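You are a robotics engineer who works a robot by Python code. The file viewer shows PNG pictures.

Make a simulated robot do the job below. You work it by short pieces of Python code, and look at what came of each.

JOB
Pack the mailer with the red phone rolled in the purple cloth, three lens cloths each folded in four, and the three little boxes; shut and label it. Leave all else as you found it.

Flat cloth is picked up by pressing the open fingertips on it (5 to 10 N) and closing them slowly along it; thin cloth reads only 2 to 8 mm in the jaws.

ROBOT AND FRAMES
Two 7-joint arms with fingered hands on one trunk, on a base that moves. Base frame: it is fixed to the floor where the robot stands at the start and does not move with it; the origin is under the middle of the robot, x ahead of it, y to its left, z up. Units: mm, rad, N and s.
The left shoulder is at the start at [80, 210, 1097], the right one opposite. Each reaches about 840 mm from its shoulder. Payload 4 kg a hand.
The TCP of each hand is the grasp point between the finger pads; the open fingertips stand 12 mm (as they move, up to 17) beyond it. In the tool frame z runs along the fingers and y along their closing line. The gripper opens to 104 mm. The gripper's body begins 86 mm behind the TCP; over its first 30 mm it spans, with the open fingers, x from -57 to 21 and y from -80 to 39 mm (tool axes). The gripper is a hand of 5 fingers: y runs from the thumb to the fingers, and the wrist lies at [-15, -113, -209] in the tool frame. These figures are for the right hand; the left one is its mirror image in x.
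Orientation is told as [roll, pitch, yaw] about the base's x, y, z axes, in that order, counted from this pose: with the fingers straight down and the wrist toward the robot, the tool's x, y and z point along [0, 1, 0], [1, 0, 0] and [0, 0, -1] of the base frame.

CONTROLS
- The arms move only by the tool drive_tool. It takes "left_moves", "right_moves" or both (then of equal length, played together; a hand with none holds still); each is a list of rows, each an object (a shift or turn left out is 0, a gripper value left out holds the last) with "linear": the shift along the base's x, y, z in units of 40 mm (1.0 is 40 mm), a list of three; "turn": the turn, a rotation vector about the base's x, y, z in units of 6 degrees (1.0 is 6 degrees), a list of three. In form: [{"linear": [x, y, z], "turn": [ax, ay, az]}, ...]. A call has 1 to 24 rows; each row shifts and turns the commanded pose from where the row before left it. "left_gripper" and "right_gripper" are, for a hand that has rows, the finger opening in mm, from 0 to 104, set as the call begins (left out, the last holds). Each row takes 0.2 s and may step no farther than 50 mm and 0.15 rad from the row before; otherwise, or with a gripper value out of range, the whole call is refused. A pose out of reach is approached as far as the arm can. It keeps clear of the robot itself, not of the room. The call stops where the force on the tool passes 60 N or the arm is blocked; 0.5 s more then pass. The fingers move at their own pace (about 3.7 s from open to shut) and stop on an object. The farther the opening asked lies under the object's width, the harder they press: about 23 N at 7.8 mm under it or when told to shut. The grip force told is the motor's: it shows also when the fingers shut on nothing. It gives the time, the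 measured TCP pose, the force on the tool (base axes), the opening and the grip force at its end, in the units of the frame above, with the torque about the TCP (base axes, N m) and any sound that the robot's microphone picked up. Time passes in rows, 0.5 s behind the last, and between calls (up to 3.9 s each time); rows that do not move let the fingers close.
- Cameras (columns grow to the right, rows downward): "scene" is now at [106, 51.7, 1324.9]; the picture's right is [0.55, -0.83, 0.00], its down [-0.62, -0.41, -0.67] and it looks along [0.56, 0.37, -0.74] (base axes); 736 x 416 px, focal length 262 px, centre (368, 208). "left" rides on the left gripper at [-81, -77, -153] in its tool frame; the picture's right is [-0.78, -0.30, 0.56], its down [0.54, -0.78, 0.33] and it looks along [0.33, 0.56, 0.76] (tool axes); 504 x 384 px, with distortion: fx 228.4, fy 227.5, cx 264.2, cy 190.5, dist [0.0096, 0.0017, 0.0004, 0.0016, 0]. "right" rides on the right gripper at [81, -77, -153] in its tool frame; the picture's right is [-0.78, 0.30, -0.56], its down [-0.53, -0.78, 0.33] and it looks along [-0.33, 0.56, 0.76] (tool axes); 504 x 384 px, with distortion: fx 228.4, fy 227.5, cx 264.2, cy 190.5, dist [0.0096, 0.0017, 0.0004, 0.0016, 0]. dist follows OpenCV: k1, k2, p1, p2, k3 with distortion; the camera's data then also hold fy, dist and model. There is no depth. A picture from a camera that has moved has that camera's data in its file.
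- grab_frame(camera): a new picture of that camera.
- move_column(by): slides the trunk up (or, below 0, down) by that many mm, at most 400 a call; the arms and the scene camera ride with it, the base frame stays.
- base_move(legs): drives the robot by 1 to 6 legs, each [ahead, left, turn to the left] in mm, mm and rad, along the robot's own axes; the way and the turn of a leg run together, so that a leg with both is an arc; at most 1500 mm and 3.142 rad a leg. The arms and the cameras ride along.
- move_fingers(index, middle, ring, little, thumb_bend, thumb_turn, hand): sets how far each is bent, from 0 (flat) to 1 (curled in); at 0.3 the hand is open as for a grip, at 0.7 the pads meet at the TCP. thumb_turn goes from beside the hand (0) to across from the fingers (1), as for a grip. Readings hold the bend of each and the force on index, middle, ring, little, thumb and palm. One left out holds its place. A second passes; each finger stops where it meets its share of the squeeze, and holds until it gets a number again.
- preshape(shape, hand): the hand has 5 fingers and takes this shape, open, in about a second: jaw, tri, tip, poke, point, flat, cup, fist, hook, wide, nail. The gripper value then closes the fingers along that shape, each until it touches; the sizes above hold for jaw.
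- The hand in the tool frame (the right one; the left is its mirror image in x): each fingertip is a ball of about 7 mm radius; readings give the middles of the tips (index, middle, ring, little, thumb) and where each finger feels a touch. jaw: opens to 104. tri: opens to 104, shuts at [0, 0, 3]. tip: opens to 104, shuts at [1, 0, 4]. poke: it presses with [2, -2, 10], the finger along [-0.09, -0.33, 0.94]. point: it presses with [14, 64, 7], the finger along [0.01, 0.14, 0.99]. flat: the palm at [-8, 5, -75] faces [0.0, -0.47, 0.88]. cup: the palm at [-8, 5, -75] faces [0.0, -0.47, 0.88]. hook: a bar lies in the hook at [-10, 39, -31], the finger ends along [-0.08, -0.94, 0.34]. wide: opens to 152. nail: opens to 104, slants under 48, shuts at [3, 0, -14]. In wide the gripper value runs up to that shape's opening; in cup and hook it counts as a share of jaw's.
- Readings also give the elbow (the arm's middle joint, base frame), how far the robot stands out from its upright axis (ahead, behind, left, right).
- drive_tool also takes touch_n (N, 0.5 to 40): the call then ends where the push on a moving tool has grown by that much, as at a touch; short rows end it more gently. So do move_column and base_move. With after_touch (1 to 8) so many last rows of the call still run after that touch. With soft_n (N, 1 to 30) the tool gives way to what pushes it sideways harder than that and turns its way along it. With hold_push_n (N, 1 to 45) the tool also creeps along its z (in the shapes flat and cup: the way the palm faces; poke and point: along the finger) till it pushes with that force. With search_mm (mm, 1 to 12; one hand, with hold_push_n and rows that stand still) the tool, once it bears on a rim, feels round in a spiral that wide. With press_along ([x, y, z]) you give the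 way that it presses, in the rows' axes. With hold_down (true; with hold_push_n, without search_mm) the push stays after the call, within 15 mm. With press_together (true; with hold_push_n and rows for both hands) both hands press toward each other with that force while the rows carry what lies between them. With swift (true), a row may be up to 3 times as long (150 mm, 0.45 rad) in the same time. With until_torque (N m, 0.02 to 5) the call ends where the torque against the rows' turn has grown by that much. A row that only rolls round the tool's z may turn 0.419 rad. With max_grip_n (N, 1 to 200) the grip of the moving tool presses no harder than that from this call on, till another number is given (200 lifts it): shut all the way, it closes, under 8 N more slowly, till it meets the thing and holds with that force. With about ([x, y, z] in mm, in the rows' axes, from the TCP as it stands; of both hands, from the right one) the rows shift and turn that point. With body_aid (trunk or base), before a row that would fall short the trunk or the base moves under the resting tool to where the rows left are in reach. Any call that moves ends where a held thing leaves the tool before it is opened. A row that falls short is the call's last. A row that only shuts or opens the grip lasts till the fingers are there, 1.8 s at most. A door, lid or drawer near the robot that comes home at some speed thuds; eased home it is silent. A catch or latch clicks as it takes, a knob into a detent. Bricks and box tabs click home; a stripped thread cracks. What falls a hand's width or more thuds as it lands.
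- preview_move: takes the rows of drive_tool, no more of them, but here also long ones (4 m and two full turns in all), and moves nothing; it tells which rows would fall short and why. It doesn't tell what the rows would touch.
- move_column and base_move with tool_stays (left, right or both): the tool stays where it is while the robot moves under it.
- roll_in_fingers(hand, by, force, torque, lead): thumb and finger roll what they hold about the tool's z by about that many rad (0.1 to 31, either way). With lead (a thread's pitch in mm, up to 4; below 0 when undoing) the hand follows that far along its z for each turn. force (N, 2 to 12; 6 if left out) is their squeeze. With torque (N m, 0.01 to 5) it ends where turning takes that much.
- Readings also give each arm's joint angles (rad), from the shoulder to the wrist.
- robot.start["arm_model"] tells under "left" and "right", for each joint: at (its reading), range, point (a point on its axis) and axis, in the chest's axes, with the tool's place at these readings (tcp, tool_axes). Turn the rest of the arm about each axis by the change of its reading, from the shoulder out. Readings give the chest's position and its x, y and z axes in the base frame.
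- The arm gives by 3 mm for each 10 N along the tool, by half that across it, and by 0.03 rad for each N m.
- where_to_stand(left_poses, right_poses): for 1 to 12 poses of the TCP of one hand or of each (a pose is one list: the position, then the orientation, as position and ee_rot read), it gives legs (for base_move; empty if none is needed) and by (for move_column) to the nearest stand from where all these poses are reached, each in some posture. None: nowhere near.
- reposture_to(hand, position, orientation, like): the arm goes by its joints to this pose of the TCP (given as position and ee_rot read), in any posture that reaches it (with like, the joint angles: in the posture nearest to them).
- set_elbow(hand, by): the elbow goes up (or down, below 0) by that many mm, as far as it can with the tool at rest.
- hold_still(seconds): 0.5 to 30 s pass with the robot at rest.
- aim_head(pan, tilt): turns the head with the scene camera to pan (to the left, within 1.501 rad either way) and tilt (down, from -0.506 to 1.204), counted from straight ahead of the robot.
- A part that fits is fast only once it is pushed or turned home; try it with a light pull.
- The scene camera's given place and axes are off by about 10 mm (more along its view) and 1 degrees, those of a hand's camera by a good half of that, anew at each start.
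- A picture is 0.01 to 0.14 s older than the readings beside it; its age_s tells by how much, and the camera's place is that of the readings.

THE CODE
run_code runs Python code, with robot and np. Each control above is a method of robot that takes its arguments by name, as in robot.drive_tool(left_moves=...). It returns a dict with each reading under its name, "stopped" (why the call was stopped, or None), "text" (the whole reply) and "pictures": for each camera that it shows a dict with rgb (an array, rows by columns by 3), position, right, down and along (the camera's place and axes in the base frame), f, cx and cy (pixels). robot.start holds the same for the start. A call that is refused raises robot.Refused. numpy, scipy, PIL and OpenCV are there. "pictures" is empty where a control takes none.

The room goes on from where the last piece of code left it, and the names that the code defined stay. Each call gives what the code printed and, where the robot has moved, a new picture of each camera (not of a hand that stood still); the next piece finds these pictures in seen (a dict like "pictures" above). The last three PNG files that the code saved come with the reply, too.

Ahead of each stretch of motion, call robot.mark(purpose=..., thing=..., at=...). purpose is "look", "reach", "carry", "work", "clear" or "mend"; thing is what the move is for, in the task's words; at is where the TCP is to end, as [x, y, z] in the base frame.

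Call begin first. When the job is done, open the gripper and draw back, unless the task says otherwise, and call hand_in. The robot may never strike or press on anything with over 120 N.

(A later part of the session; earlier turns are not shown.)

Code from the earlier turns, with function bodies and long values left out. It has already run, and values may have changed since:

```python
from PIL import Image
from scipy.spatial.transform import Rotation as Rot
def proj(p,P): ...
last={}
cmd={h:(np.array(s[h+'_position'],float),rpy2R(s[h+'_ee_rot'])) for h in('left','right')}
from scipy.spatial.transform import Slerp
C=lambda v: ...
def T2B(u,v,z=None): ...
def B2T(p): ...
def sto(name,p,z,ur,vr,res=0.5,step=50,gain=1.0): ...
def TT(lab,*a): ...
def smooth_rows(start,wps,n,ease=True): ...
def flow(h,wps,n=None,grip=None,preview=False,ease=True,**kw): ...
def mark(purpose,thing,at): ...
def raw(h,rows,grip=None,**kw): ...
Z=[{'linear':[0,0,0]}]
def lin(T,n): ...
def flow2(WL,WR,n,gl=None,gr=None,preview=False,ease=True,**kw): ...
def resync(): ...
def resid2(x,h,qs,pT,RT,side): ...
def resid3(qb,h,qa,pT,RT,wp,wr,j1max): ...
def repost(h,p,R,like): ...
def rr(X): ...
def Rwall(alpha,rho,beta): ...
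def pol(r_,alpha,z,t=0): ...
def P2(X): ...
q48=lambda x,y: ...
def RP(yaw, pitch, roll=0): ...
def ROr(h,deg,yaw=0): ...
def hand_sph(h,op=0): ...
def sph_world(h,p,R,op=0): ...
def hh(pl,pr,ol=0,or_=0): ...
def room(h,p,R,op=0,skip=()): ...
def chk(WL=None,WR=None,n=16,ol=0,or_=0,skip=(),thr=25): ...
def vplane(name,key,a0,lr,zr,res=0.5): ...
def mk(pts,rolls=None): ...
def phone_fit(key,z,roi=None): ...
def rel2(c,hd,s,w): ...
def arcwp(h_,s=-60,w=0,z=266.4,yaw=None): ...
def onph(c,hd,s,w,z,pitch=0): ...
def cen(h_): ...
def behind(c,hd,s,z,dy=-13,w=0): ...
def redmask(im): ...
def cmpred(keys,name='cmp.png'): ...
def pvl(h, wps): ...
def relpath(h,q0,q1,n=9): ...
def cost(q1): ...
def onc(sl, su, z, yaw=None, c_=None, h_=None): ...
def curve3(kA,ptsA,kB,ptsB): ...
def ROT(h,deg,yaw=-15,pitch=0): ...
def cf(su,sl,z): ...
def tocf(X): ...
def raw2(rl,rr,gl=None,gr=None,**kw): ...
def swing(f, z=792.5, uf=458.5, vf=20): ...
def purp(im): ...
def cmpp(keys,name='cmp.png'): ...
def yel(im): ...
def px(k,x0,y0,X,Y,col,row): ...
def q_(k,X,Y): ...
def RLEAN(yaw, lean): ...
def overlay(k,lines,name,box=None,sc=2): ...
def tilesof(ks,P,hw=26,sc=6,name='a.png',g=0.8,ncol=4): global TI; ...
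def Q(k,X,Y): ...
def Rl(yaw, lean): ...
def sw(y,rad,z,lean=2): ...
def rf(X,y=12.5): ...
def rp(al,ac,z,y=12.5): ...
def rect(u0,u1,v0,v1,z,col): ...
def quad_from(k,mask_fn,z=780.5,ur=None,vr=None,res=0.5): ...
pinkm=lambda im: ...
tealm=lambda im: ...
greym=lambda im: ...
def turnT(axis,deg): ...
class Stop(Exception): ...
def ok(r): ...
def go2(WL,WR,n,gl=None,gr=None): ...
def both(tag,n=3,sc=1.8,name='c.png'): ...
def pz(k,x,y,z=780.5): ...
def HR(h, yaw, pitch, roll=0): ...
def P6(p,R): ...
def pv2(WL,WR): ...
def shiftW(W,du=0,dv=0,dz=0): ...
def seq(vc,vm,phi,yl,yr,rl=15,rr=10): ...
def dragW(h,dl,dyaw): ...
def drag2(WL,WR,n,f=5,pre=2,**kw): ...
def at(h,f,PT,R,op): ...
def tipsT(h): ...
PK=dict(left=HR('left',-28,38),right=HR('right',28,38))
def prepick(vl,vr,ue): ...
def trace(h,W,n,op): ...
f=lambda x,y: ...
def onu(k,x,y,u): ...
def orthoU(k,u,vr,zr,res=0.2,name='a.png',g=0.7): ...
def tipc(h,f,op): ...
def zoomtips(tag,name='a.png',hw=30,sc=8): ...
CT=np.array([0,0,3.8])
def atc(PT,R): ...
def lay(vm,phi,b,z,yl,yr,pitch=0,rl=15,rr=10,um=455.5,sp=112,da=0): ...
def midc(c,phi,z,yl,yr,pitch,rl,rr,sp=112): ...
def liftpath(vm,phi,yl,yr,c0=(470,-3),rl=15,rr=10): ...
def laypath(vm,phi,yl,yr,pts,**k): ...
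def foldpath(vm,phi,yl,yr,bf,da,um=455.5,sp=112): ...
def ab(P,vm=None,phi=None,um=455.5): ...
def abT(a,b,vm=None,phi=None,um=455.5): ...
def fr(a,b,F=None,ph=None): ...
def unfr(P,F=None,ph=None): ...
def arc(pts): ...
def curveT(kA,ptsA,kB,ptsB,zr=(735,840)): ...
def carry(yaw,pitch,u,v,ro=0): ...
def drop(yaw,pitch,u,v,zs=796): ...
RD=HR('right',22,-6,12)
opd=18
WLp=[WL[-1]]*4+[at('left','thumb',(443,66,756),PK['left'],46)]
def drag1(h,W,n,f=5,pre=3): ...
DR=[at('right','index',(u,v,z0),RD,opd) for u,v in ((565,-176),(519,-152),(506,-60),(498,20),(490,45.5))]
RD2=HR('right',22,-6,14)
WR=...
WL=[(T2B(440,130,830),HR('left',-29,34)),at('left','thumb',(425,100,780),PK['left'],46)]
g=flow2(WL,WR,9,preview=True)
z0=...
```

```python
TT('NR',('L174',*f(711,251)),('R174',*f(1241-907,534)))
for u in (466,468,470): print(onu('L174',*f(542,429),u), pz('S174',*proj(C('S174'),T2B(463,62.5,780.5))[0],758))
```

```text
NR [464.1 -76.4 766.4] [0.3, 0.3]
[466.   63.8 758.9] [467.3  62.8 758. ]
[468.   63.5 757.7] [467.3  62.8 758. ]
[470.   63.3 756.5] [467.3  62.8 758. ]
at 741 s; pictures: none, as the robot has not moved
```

```python
resync(); op=52
r=ok(flow('right',[(cmd['right'][0]+T2B(0,0,11),cmd['right'][1])],2))
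sl=Slerp([0,1],Rot.from_matrix([cmd['right'][1],PK['right']]))
WR=[at('right','thumb',(470,-76,806),sl(0.5).as_matrix(),op),at('right','thumb',(444,-78,786),sl(0.9).as_matrix(),op),at('right','thumb',(446,-73,756),PK['right'],op)]
WL=[at('left','thumb',(436,76,765),PK['left'],op),at('left','thumb',(447,62,749.5),PK['left'],op)]
chk(WL,WR,12,op,op); g=flow2(WL,WR,12,preview=True)
SL=[at('left','thumb',P,PK['left'],op) for P in [(472.5,51.5,750),(470,51.5,758),(465,51.5,768),(460.5,51.5,777.5)]]
SR=[at('right','thumb',P,PK['right'],op) for P in [(469.5,-64.4,756.5),(469,-64.4,763),(467,-64.4,770),(464.5,-64.4,777.5)]]
if g:
    mark('reach','teal lens cloth',T2B(485,-6,800))
    r=go2(WL,WR,12,gl=op,gr=op)
    chk(SL,SR,11,op,op); g=flow2(SL,SR,11,preview=True)
    if g: r=ok(flow2(SL,SR,11))
    print([tipsT(h) for h in cmd]); both(175); zoomtips(175)
```

```text
t 741.2 stopped: None
right pos [538.3, -5.4, 802.9] rot [0.246, 0.108, 0.693] F [-1.1, -0.1, 2.2] T [-0.24, 0.02, 0.01] open 19.1 grip 0.0 ff [0.0, 0.0, 0.0, 0.0, 0.0, 0.0] elb [216.0, -166.0, 1051.0]
  > right joints allow a turn about the tool's z of: [2.443, -2.967]
   T: [534.5 -64.4 802.9] q [-0.353, -0.272, 0.291, 1.641, 0.593, -1.045, -0.614]
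hand-hand min (55, 6, 6) row 12 | tcp dist [178, 165, 150, 137, 129, 124, 113]
   left {'table': ((3, 0), 12)}
   right {'table': ((7, 2), 0)}
max step 16 mm 0.077 rad: every row is in reach
t 744.1 stopped: None
left pos [461.1, 102.3, 773.5] rot [0.0, -0.667, -0.37] F [0.9, 1.3, 1.9] T [-0.06, 0.1, -0.48] open 51.0 grip 0.1 ff [0.0, 0.0, 0.1, 0.0, 0.1, 0.0] elb [86.0, 190.0, 1111.0]
right pos [472.6, -10.6, 778.2] rot [0.002, -0.663, 0.592] F [-1.1, -0.5, 0.9] T [-0.18, -0.05, 0.09] open 51.4 grip 0.0 ff [0.0, 0.1, 0.0, 0.0, 0.0, 0.1] elb [112.0, -116.0, 1107.0]
  > left joints allow a turn about the tool's z of: [2.618, 0.0]
  > right joints allow a turn about the tool's z of: [0.349, -4.538]
   left T: [469.5  51.1 773.5] q [0.447, -0.665, -0.318, 1.175, -0.871, 0.796, 0.271]
   right T: [468.6 -62.4 778.2] q [0.162, -0.639, 0.07, 1.255, 2.211, -0.902, -2.611]
hand-hand min (36, 6, 6) row 6 | tcp dist [113, 104, 96, 94, 94, 94]
   left {'table': ((-2, 4), 5)}
   right {'table': ((1, 4), 5)}
max step 9 mm 0.000 rad: every row is in reach
t 746.5 stopped: None
left pos [475.4, 93.7, 801.3] rot [0.0, -0.667, -0.37] F [-1.7, 0.8, -0.8] T [-0.01, -0.08, -0.12] open 51.4 grip 0.1 ff [0.1, 0.1, 0.1, 0.0, 0.1, 0.0] elb [76.0, 188.0, 1119.0]
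right pos [489.6, -0.3, 799.2] rot [0.002, -0.66, 0.593] F [-0.4, -2.4, 0.6] T [-0.13, 0.05, 0.32] open 51.4 grip 0.0 ff [0.1, 0.0, 0.0, 0.1, 0.1, 0.0] elb [108.0, -116.0, 1109.0]
  > left joints allow a turn about the tool's z of: [2.618, 0.0]
  > right joints allow a turn about the tool's z of: [0.349, -4.363]
   left T: [482.8  41.  801.3] q [0.435, -0.712, -0.363, 1.312, -0.899, 0.695, 0.323]
   right T: [486.6 -54.  799.2] q [0.164, -0.66, 0.028, 1.37, 2.169, -0.815, -2.536]
[(array([508.4,  27.8, 818. ]), array([461. ,  52.8, 778. ])), (array([512.2, -40.4, 816.1]), array([465.4, -65.9, 775.6]))]
at 747 s; pictures: scene, right, left, c.png, a.png
```

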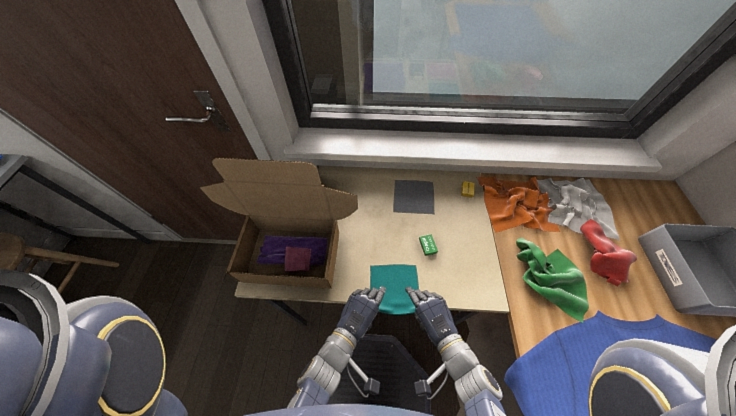

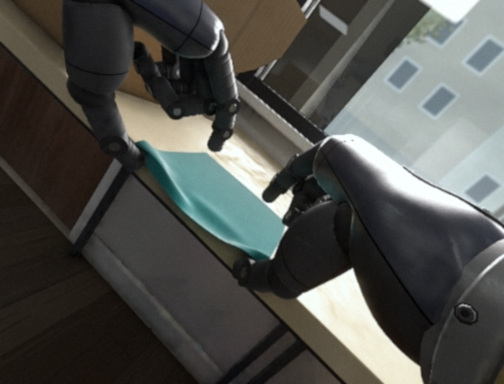

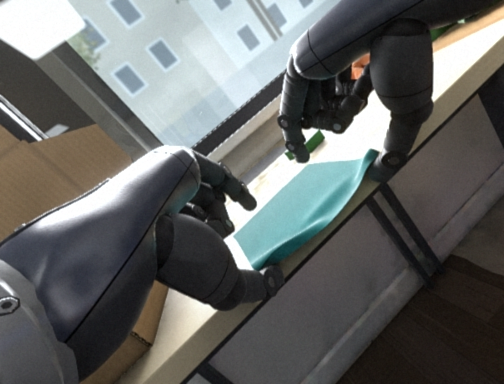

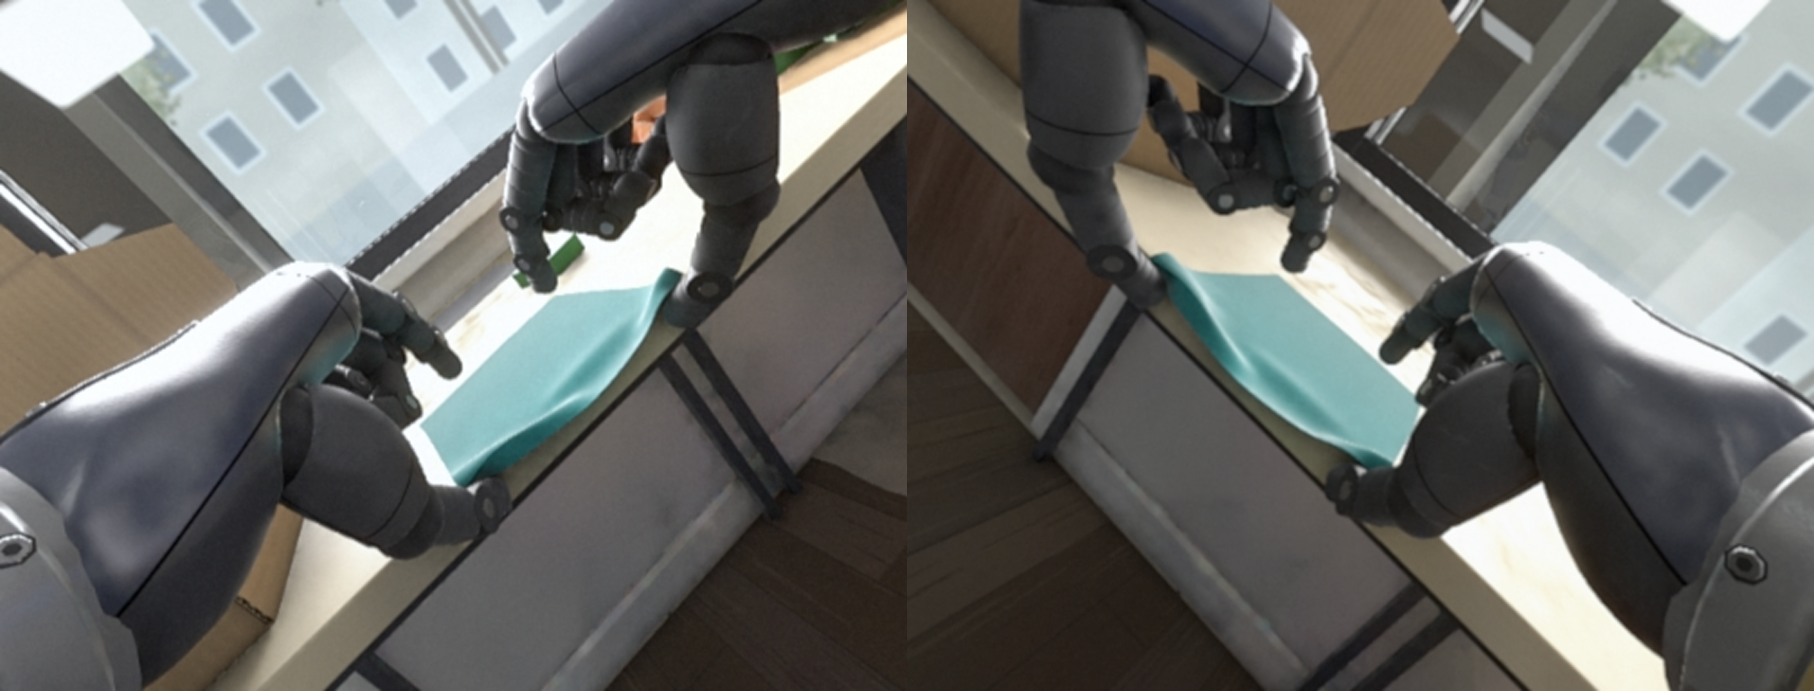

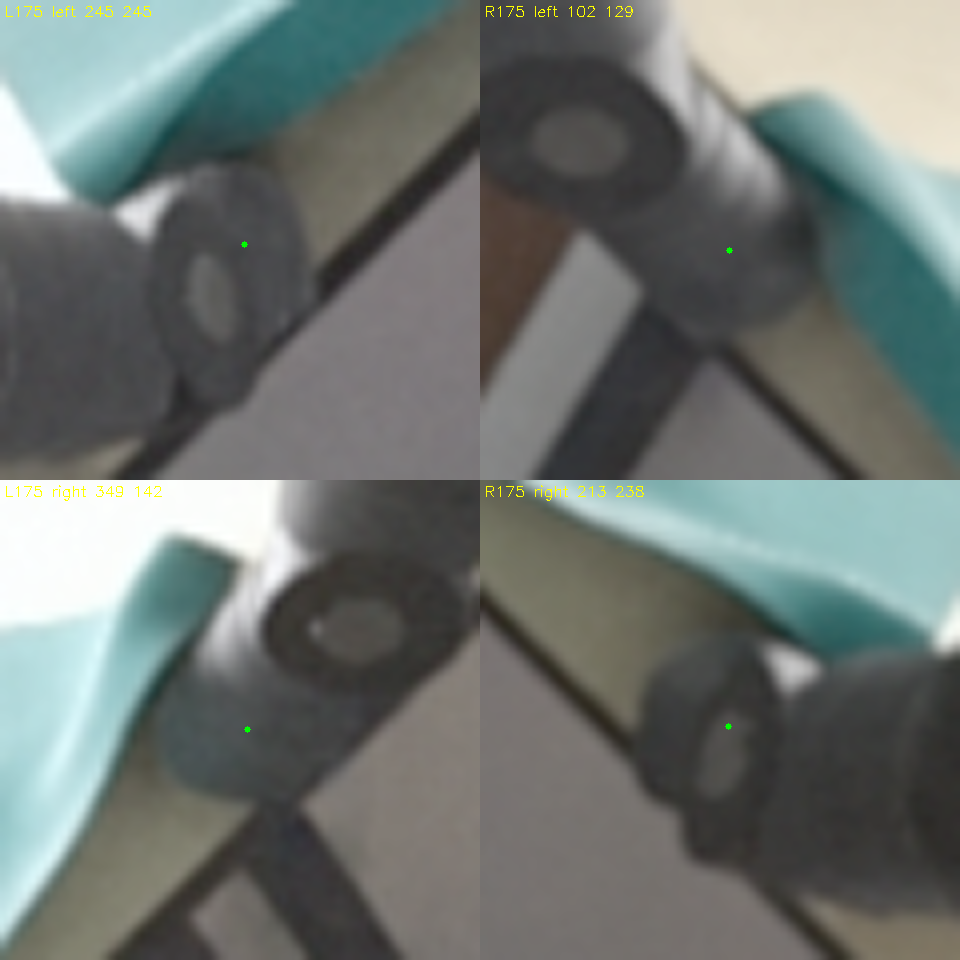

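```python
CL=[at('left','thumb',(463,52.5,780.5),PK['left'],0)]; CR=[at('right','thumb',(466,-65,780.5),PK['right'],0)]
def fold1_paths(vm,phi,yl,yr,um,c0=(470,-6),sp=115):
    W=[midc((c0[0]+8,c0[1]),1,815,-26,30,30,2,2,sp),midc((c0[0]+35,c0[1]+2),5,868,-18,36,15,8,5,sp),midc((c0[0]+55,c0[1]+25),phi*0.45,917,-18+(yl+18)*0.45,36+(yr-36)*0.45,5,13,8,sp),lay(vm,phi,58,921,yl+6,yr,0,17,10,um,sp)]
    D=[lay(vm,phi,b,z,yl+dy,yr,pt,18,10,um,sp) for b,z,pt,dy in ((42,902,0,5),(-8,862,3,2),(-62,815,6,-4))]
    return W,D
for vm,phi,yl,yr in ((30,84,25,90),(40,84,25,90),(40,80,22,88)):
    W,D=fold1_paths(vm,phi,yl,yr,452)
    F=[lay(vm,phi,b,z,y1,y2,pt,18,10,452,115) for b,z,pt,y1,y2 in ((-36,830,1,yl,yr),(-2,806,-10,yl+12,yr+5))]
    A=W+D+F
    print((vm,phi,yl,yr),[hh(*w)[0] for w in A],[l[:200] for l in pv2(CL+[w[0] for w in A],CR+[w[1] for w in A]).split('\n') if 'fingertips' not in l])
```

```text
(30, 84, 25, 90) [56, 45, 50, 52, 52, 54, 55, 51, 35] ['every row is in reach']
(40, 84, 25, 90) [56, 45, 50, 52, 52, 54, 55, 51, 35] ['every row is in reach']
(40, 80, 22, 88) [56, 45, 50, 51, 51, 53, 54, 50, 36] ['every row is in reach']
at 747 s; pictures: scene
```

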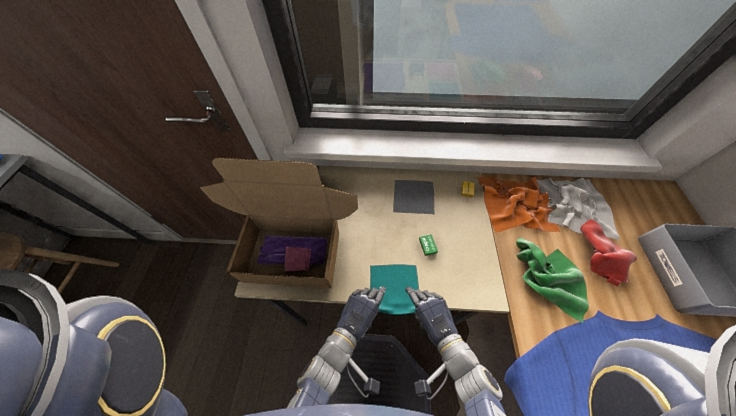

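```python
mark('work','teal lens cloth',T2B(500,-4,868))
r=ok(flow2(CL,CR,10,gl=0,gr=0,ease=False,max_grip_n=12))
if max(last['left_opening'],last['right_opening'])>2: r=ok(raw2(Z*2,Z*2))
print([tipsT(h) for h in cmd])
VM,PHI,YL,YR,UM=35,84,25,90,446
W,D=fold1_paths(VM,PHI,YL,YR,UM,c0=(468.5,-6),sp=112)
print([l[:200] for l in pv2([w[0] for w in W+D],[w[1] for w in W+D]).split('\n') if 'fingertips' not in l])
r=ok(flow2([w[0] for w in W[:2]],[w[1] for w in W[:2]],9))
both(176); zoomtips(176)
```

```text
t 749.0 stopped: None
left pos [458.3, 102.3, 788.4] rot [0.0, -0.667, -0.37] F [0.0, 0.4, -0.3] T [-0.08, -0.21, -0.22] open 0.0 grip 0.1 ff [0.0, 0.1, 0.0, 0.0, 0.0, 0.0] elb [75.0, 190.0, 1119.0]
right pos [474.5, -11.8, 786.8] rot [0.004, -0.661, 0.594] F [-1.0, -0.9, 2.9] T [-0.33, 0.12, 0.23] open 0.0 grip 11.9 ff [0.1, 0.0, 0.1, 0.0, 0.0, 0.1] elb [108.0, -114.0, 1109.0]
  > left joints allow a turn about the tool's z of: [2.618, 0.0]
  > right joints allow a turn about the tool's z of: [0.349, -4.538]
   left T: [466.8  51.4 788.4] q [0.415, -0.71, -0.309, 1.258, -0.88, 0.763, 0.297]
   right T: [470.3 -63.8 786.8] q [0.168, -0.658, 0.073, 1.304, 2.178, -0.892, -2.569]
[(array([473. ,  46.1, 788.6]), array([462.8,  53.9, 780.4])), (array([475.5, -58.4, 786.4]), array([467.1, -65.4, 779.8]))]
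['every row is in reach']
t 751.4 stopped: None
left pos [489.2, 106.6, 872.1] rot [-0.141, -0.265, -0.166] F [-1.8, 0.3, 0.8] T [0.07, -0.12, -0.07] open 0.0 grip 12.2 ff [0.0, 0.0, 0.1, 0.1, 0.1, 0.1] elb [86.0, 337.0, 1093.0]
right pos [513.0, -4.7, 870.1] rot [0.091, -0.262, 0.714] F [-0.3, 0.8, 0.5] T [-0.23, 0.01, 0.08] open 0.0 grip 12.0 ff [0.1, 0.1, 0.1, 0.0, 0.0, 0.0] elb [140.0, -245.0, 1114.0]
  > left joints allow a turn about the tool's z of: [1.047, -0.873]
  > right joints allow a turn about the tool's z of: [0.698, -1.92]
   left T: [497.9  52.3 872.1] q [-0.333, -0.578, -0.368, 1.869, -0.698, -0.473, 0.787]
   right T: [509.4 -61.  870.1] q [-0.534, -0.682, 0.284, 1.918, 0.93, -0.518, -0.843]
at 752 s; pictures: scene, right, left, c.png, a.png
```

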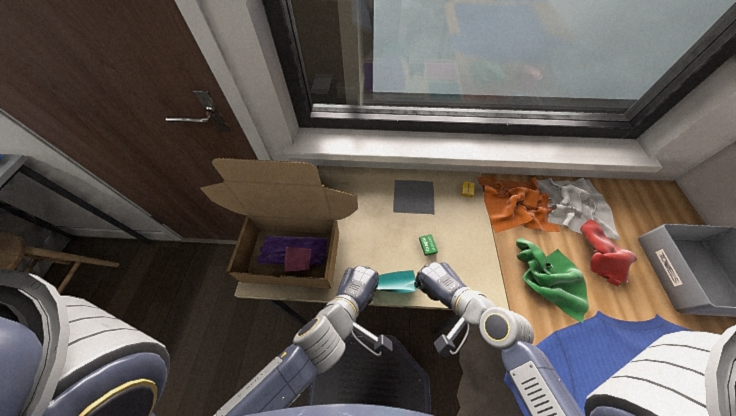

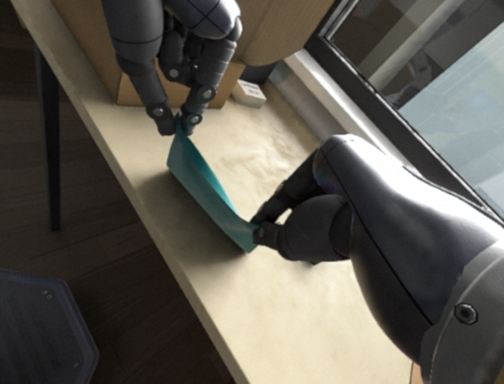

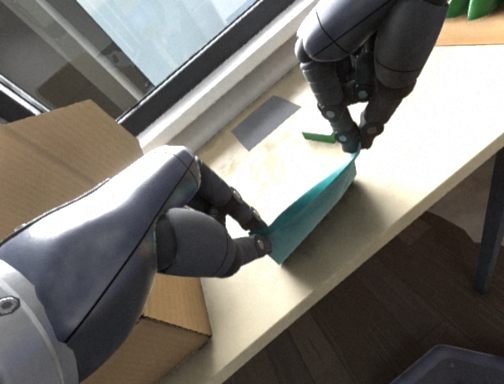

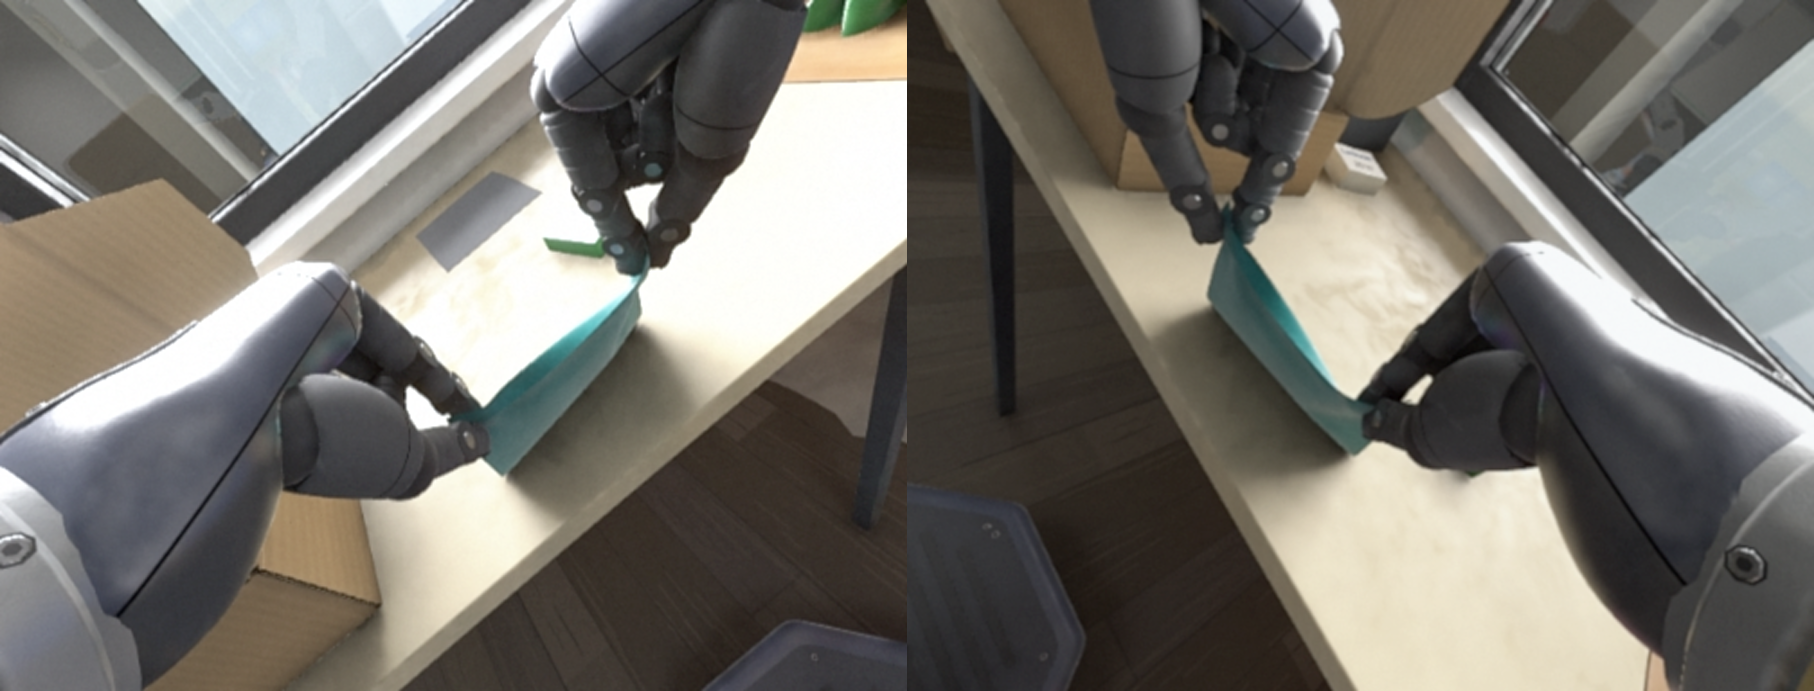

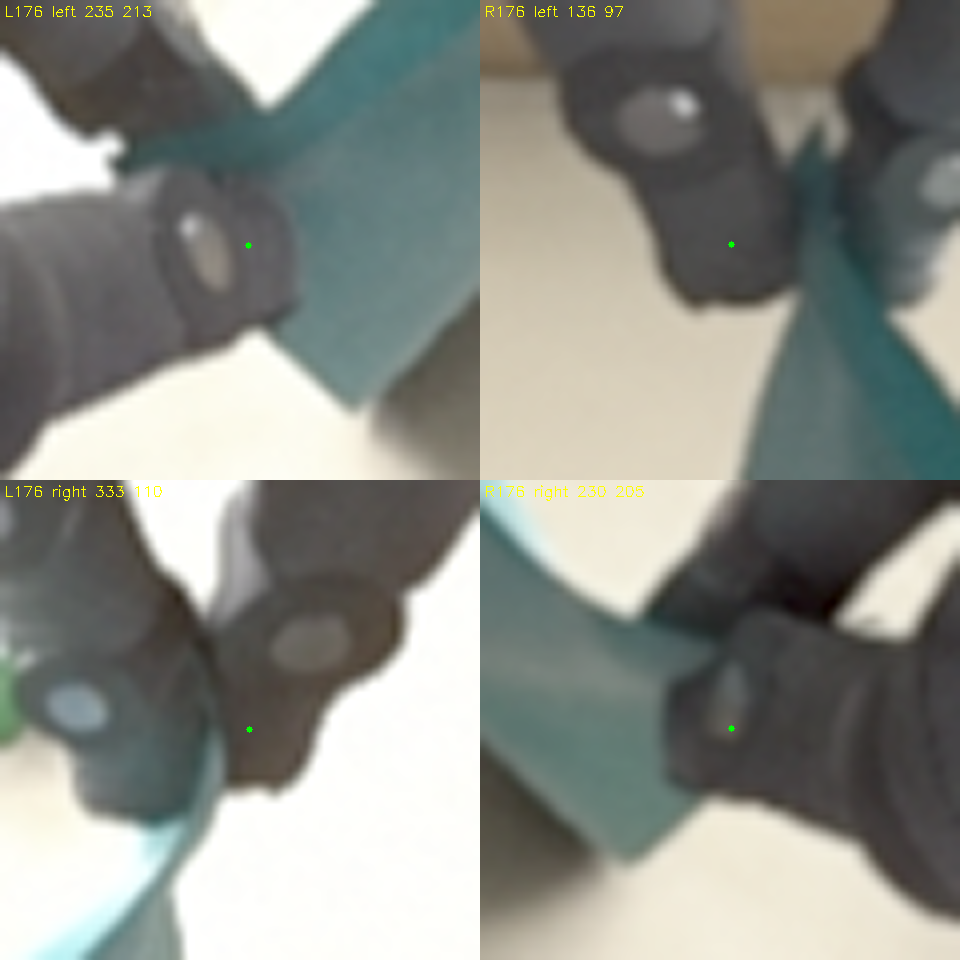

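```python
WL=[w[0] for w in W[2:]]; WR=[w[1] for w in W[2:]]; a2=[w[0] for w in D]; b2=[w[1] for w in D]
chk(WL+a2,WR+b2,24); g=flow2(WL+a2,WR+b2,24,preview=True)
if g:
    r=ok(flow2(WL,WR,11)); both(177,name='b.png')
    if not r['stopped'] and min(last['left_grip_force'],last['right_grip_force'])>6: r=ok(flow2(a2,b2,11))
    both(178); sto('a.png',C('S178'),780.5,(420,640),(-110,110),0.3,20)
```

```text
hand-hand min (42, 25, 25) row 0 | tcp dist [114, 115, 117, 118, 118, 114, 111, 112, 115, 114, 114, 114, 114]
   left {}
   right {}
max step 24 mm 0.066 rad: every row is in reach
t 754.8 stopped: None
left pos [452.6, 143.3, 924.6] rot [-0.291, -0.002, 0.656] F [-0.2, 0.5, 0.1] T [-0.14, -0.23, -0.12] open 0.0 grip 12.2 ff [0.0, 0.0, 0.0, 0.0, 0.0, 0.0] elb [50.0, 272.0, 1120.0]
right pos [567.5, 142.8, 923.0] rot [0.176, 0.002, 1.677] F [-1.4, -0.3, 2.4] T [-0.29, -0.01, 0.03] open 0.0 grip 12.2 ff [0.1, 0.0, 0.1, 0.0, 0.1, 0.0] elb [353.0, -50.0, 1047.0]
  > left joints allow a turn about the tool's z of: [1.745, -0.524]
  > right joints allow a turn about the tool's z of: [2.618, -2.443]
   left T: [465.6  92.8 924.6] q [0.044, -0.728, -0.784, 2.07, -1.052, -1.059, 1.433]
   right T: [579.7  79.7 923. ] q [-0.789, 0.353, 0.578, 1.478, 0.482, -1.744, -1.173]
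t 757.7 stopped: None
left pos [452.5, 22.7, 818.1] rot [-0.311, -0.101, 0.515] F [1.0, 0.5, 2.4] T [-0.03, 0.07, -0.21] open 0.0 grip 12.1 ff [0.0, 0.0, 0.0, 0.1, 0.0, 0.1] elb [113.0, 252.0, 1075.0]
right pos [568.6, 21.5, 816.8] rot [0.176, -0.099, 1.663] F [-2.7, -0.9, 0.0] T [0.0, 0.09, -0.1] open 0.0 grip 12.0 ff [0.1, 0.1, 0.1, 0.1, 0.1, 0.0] elb [332.0, -92.0, 1037.0]
  > left joints allow a turn about the tool's z of: [1.745, -0.175]
  > right joints allow a turn about the tool's z of: [4.712, -1.92]
   left T: [452.3 -27.1 818.1] q [0.274, -0.497, -1.194, 1.424, -1.332, -1.012, 1.901]
   right T: [567.5 -41.  816.8] q [-0.52, 0.187, 0.7, 1.265, 0.595, -1.679, -1.67]
at 758 s; pictures: scene, right, left, b.png, c.png, a.png
```

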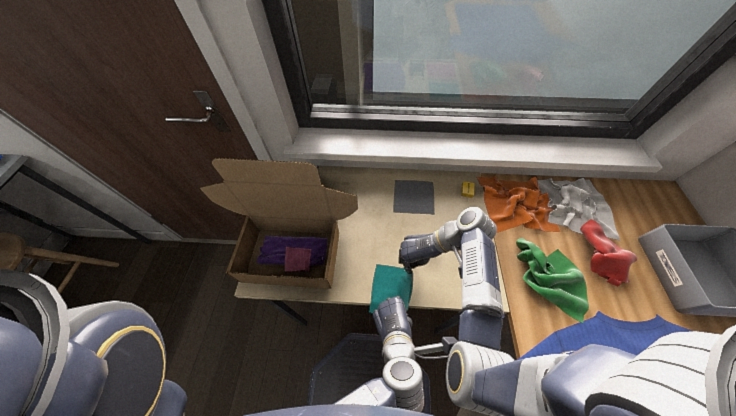

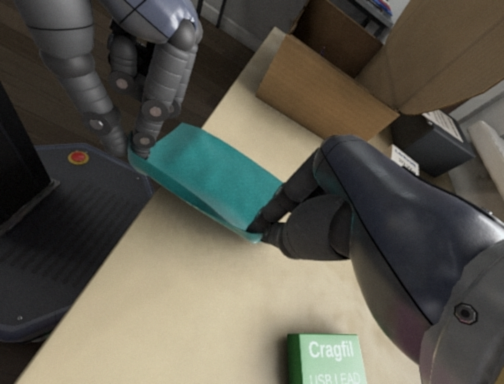

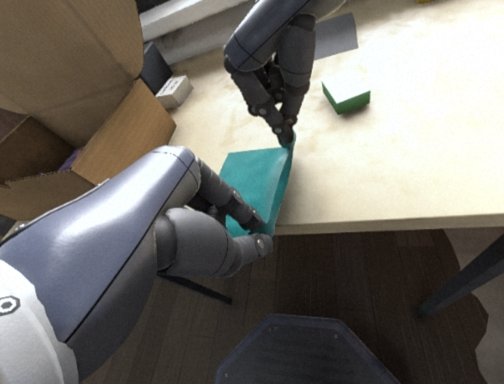

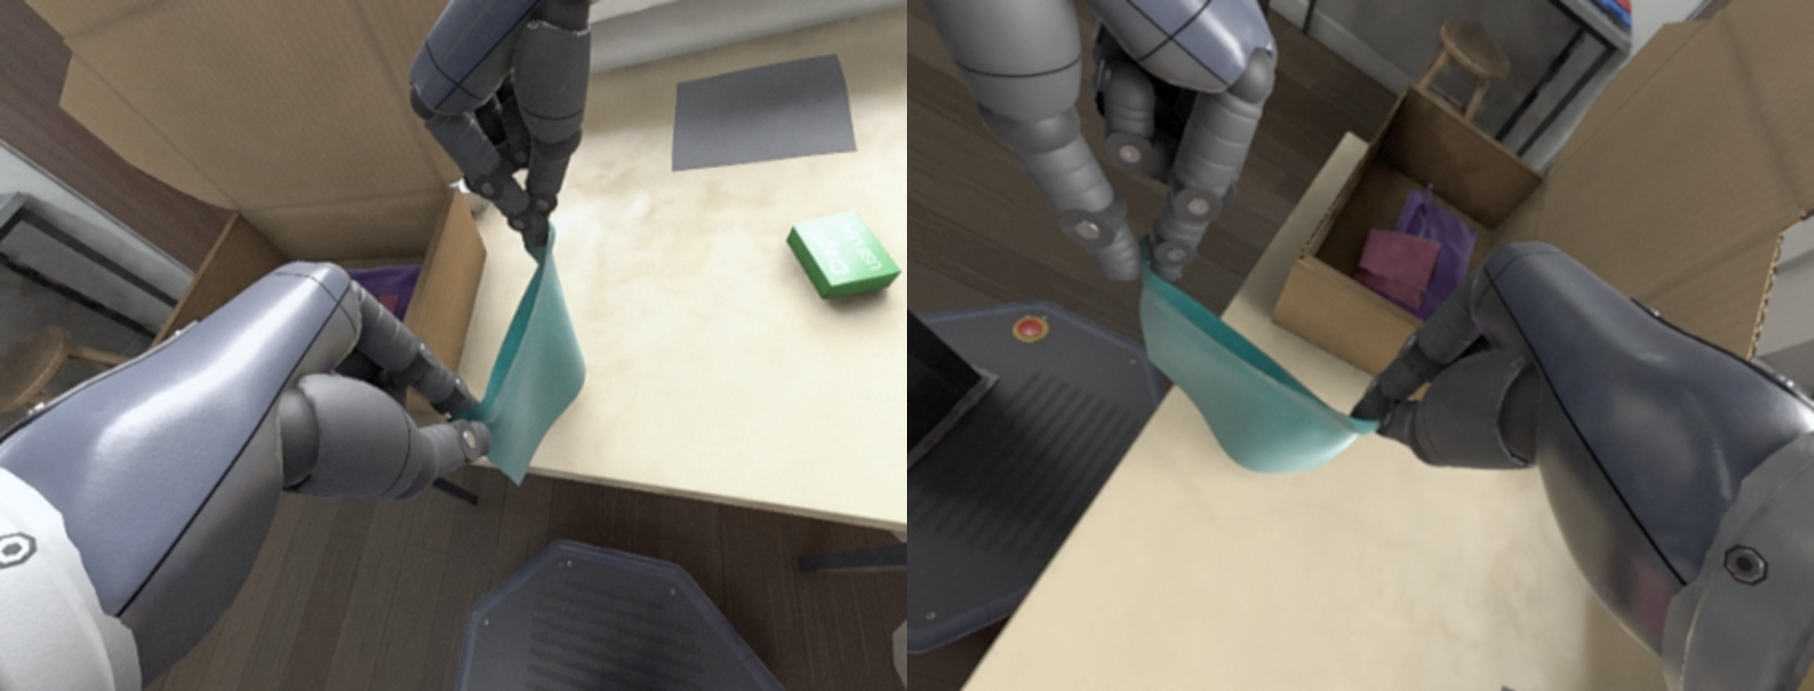

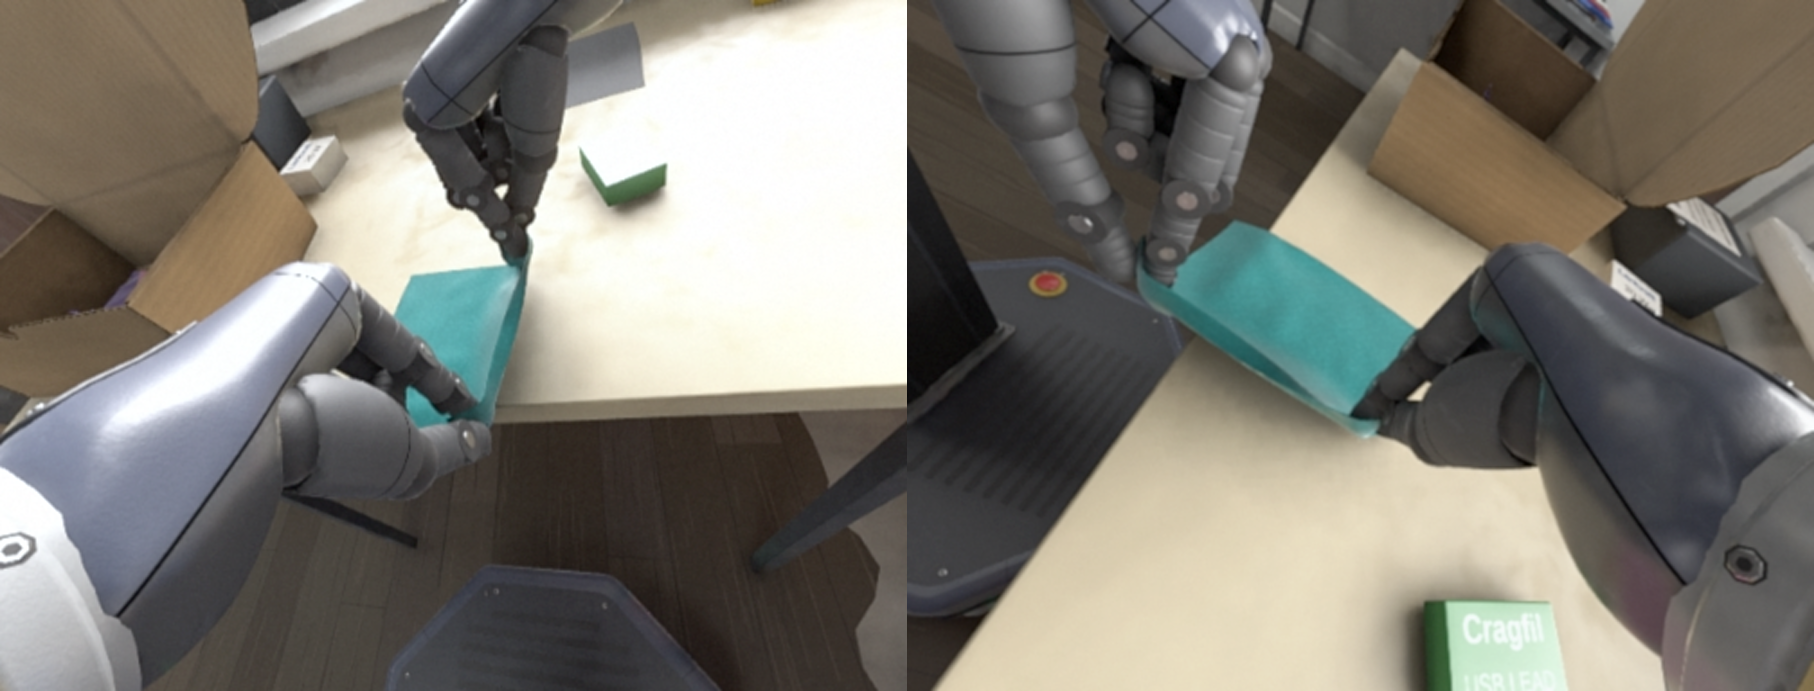

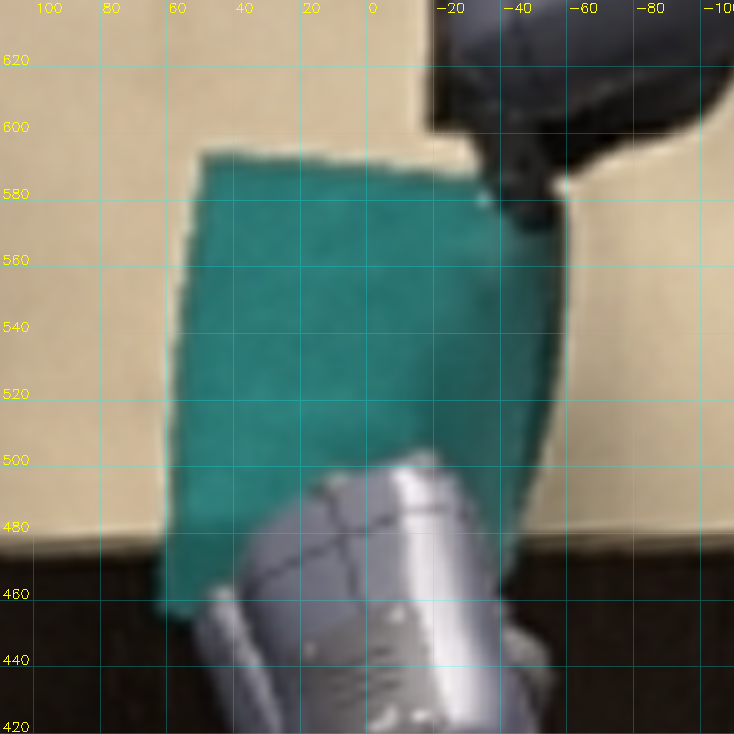

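```python
print(last['right_fingertips'][0],last['right_fingertips'][4],last['left_fingertips'][0],last['left_fingertips'][4])
F0=np.array([449.5,-7.0]); PH=84.5
cl=unfr(B2T(cmd['left'][0]+cmd['left'][1]@CT)); cr=unfr(B2T(cmd['right'][0]+cmd['right'][1]@CT)); print(cl,cr)
def arc(pts,al,ar): 
    return [atc((*fr(al,b),z),HR('left',yl,pl_,18)) for (b,z,yl,pl_),_ in pts],[atc((*fr(ar,b),z),HR('right',yr,pr_,10)) for _,(b,z,yr,pr_) in pts]
WL,WR=arc([((-2,825,26,2),(-2,833,91,0)),((24,812,34,-6),(32,817,93,-10))],cl[0]+4,cr[0]+4)
chk(WL,WR,8); g=flow2(WL,WR,8,preview=True)
if g:
    mark('work','teal lens cloth',T2B(520,15,808))
    r=ok(flow2(WL,WR,8)); both(179)
    sto('a.png',C('L179'),783,(430,630),(-80,100),0.25,20)
```

```text
[3.4, -5.9, 0.5] [-9.2, 0.4, 0.8] [-1.8, 5.0, 5.1] [-0.1, -8.1, 4.4]
[  5.9 -20.6] [117.9 -21.6]
hand-hand min (41, 25, 25) row 8 | tcp dist [114, 114, 114, 114, 113]
   left {}
   right {}
max step 12 mm 0.044 rad: every row is in reach
t 764.4 stopped: None
left pos [456.4, 68.5, 815.2] rot [-0.311, 0.098, 0.679] F [0.3, -1.3, 0.0] T [-0.02, -0.24, 0.06] open 0.0 grip 12.0 ff [0.0, 0.0, 0.0, 0.1, 0.0, 0.0] elb [97.0, 245.0, 1086.0]
right pos [571.2, 76.7, 818.7] rot [0.181, 0.171, 1.766] F [-0.3, 0.2, -0.8] T [-0.01, 0.31, 0.15] open 0.0 grip 11.9 ff [0.0, 0.0, 0.0, 0.0, 0.1, 0.0] elb [346.0, -67.0, 1043.0]
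  > left joints allow a turn about the tool's z of: [1.745, -0.349]
  > right joints allow a turn about the tool's z of: [2.269, -1.92]
   left T: [461.2  18.  815.2] q [0.264, -0.557, -0.983, 1.592, -1.065, -0.969, 1.726]
   right T: [576.2  13.6 818.7] q [-0.717, 0.291, 0.59, 1.248, 0.328, -1.609, -1.429]
at 764 s; pictures: scene, right, left, c.png, a.png
```

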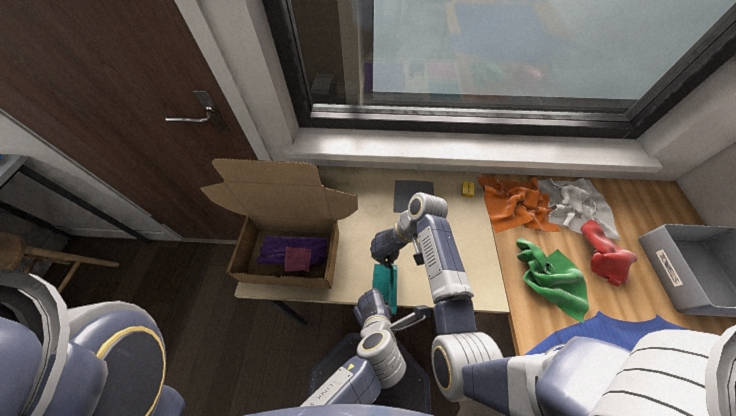

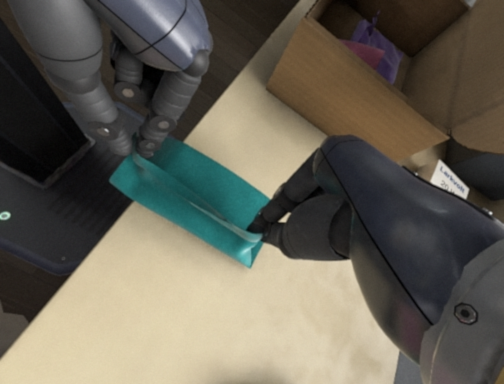

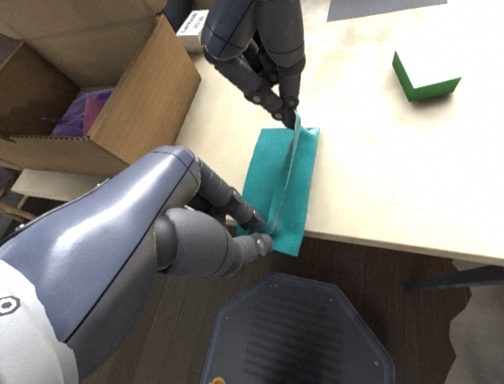

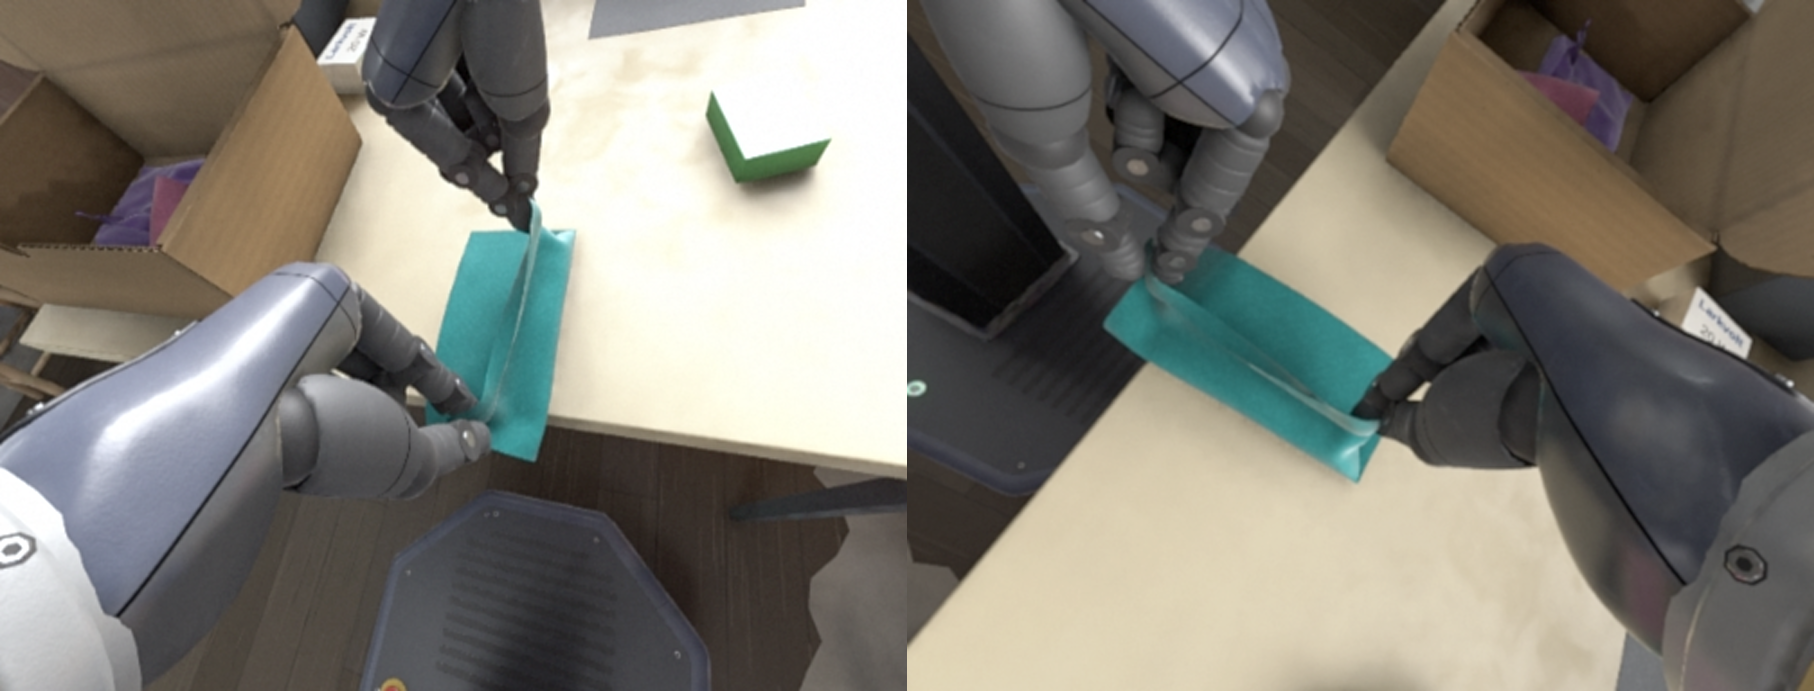

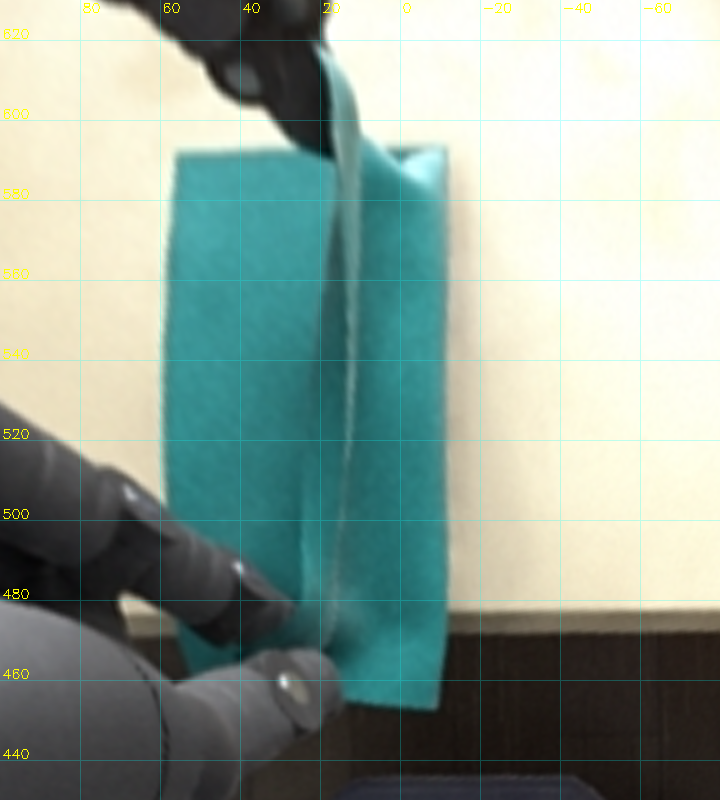

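```python
mark('clear','teal lens cloth',cmd['left'][0]+T2B(0,25,0))
r=ok(flow('left',[(cmd['left'][0]+T2B(0,8,-2),cmd['left'][1]),(cmd['left'][0]+T2B(0,32,-2),cmd['left'][1])],5,grip=26))
both(180,name='b.png')
p,R=cmd['right']
W=[(p+T2B(0,8,-2),R),(p+T2B(2,36,-14),R),(p+T2B(6,52,4),R)]
chk(None,W,8,26,18); g=flow('right',W,8,preview=True)
```

```text
t 765.7 stopped: None
left pos [453.1, 99.4, 813.5] rot [-0.312, 0.098, 0.679] F [-0.2, 1.3, 0.9] T [-0.16, -0.21, -0.07] open 27.8 grip 0.1 ff [0.1, 0.0, 0.0, 0.0, 0.0, 0.0] elb [83.0, 255.0, 1094.0]
  > left joints allow a turn about the tool's z of: [1.745, -0.349]
   T: [461.3  49.1 813.5] q [0.169, -0.595, -0.817, 1.66, -1.023, -0.895, 1.669]
hand-hand min (42, 7, 7) row 2 | tcp dist [119, 116, 115, 117, 121]
   left {'table': ((18, 1), 0)}
   right {'table': ((11, 1), 5)}
8 rows, max step 10 mm 0.000 rad: every row is in reach
at 767 s; pictures: scene, left, b.png
```

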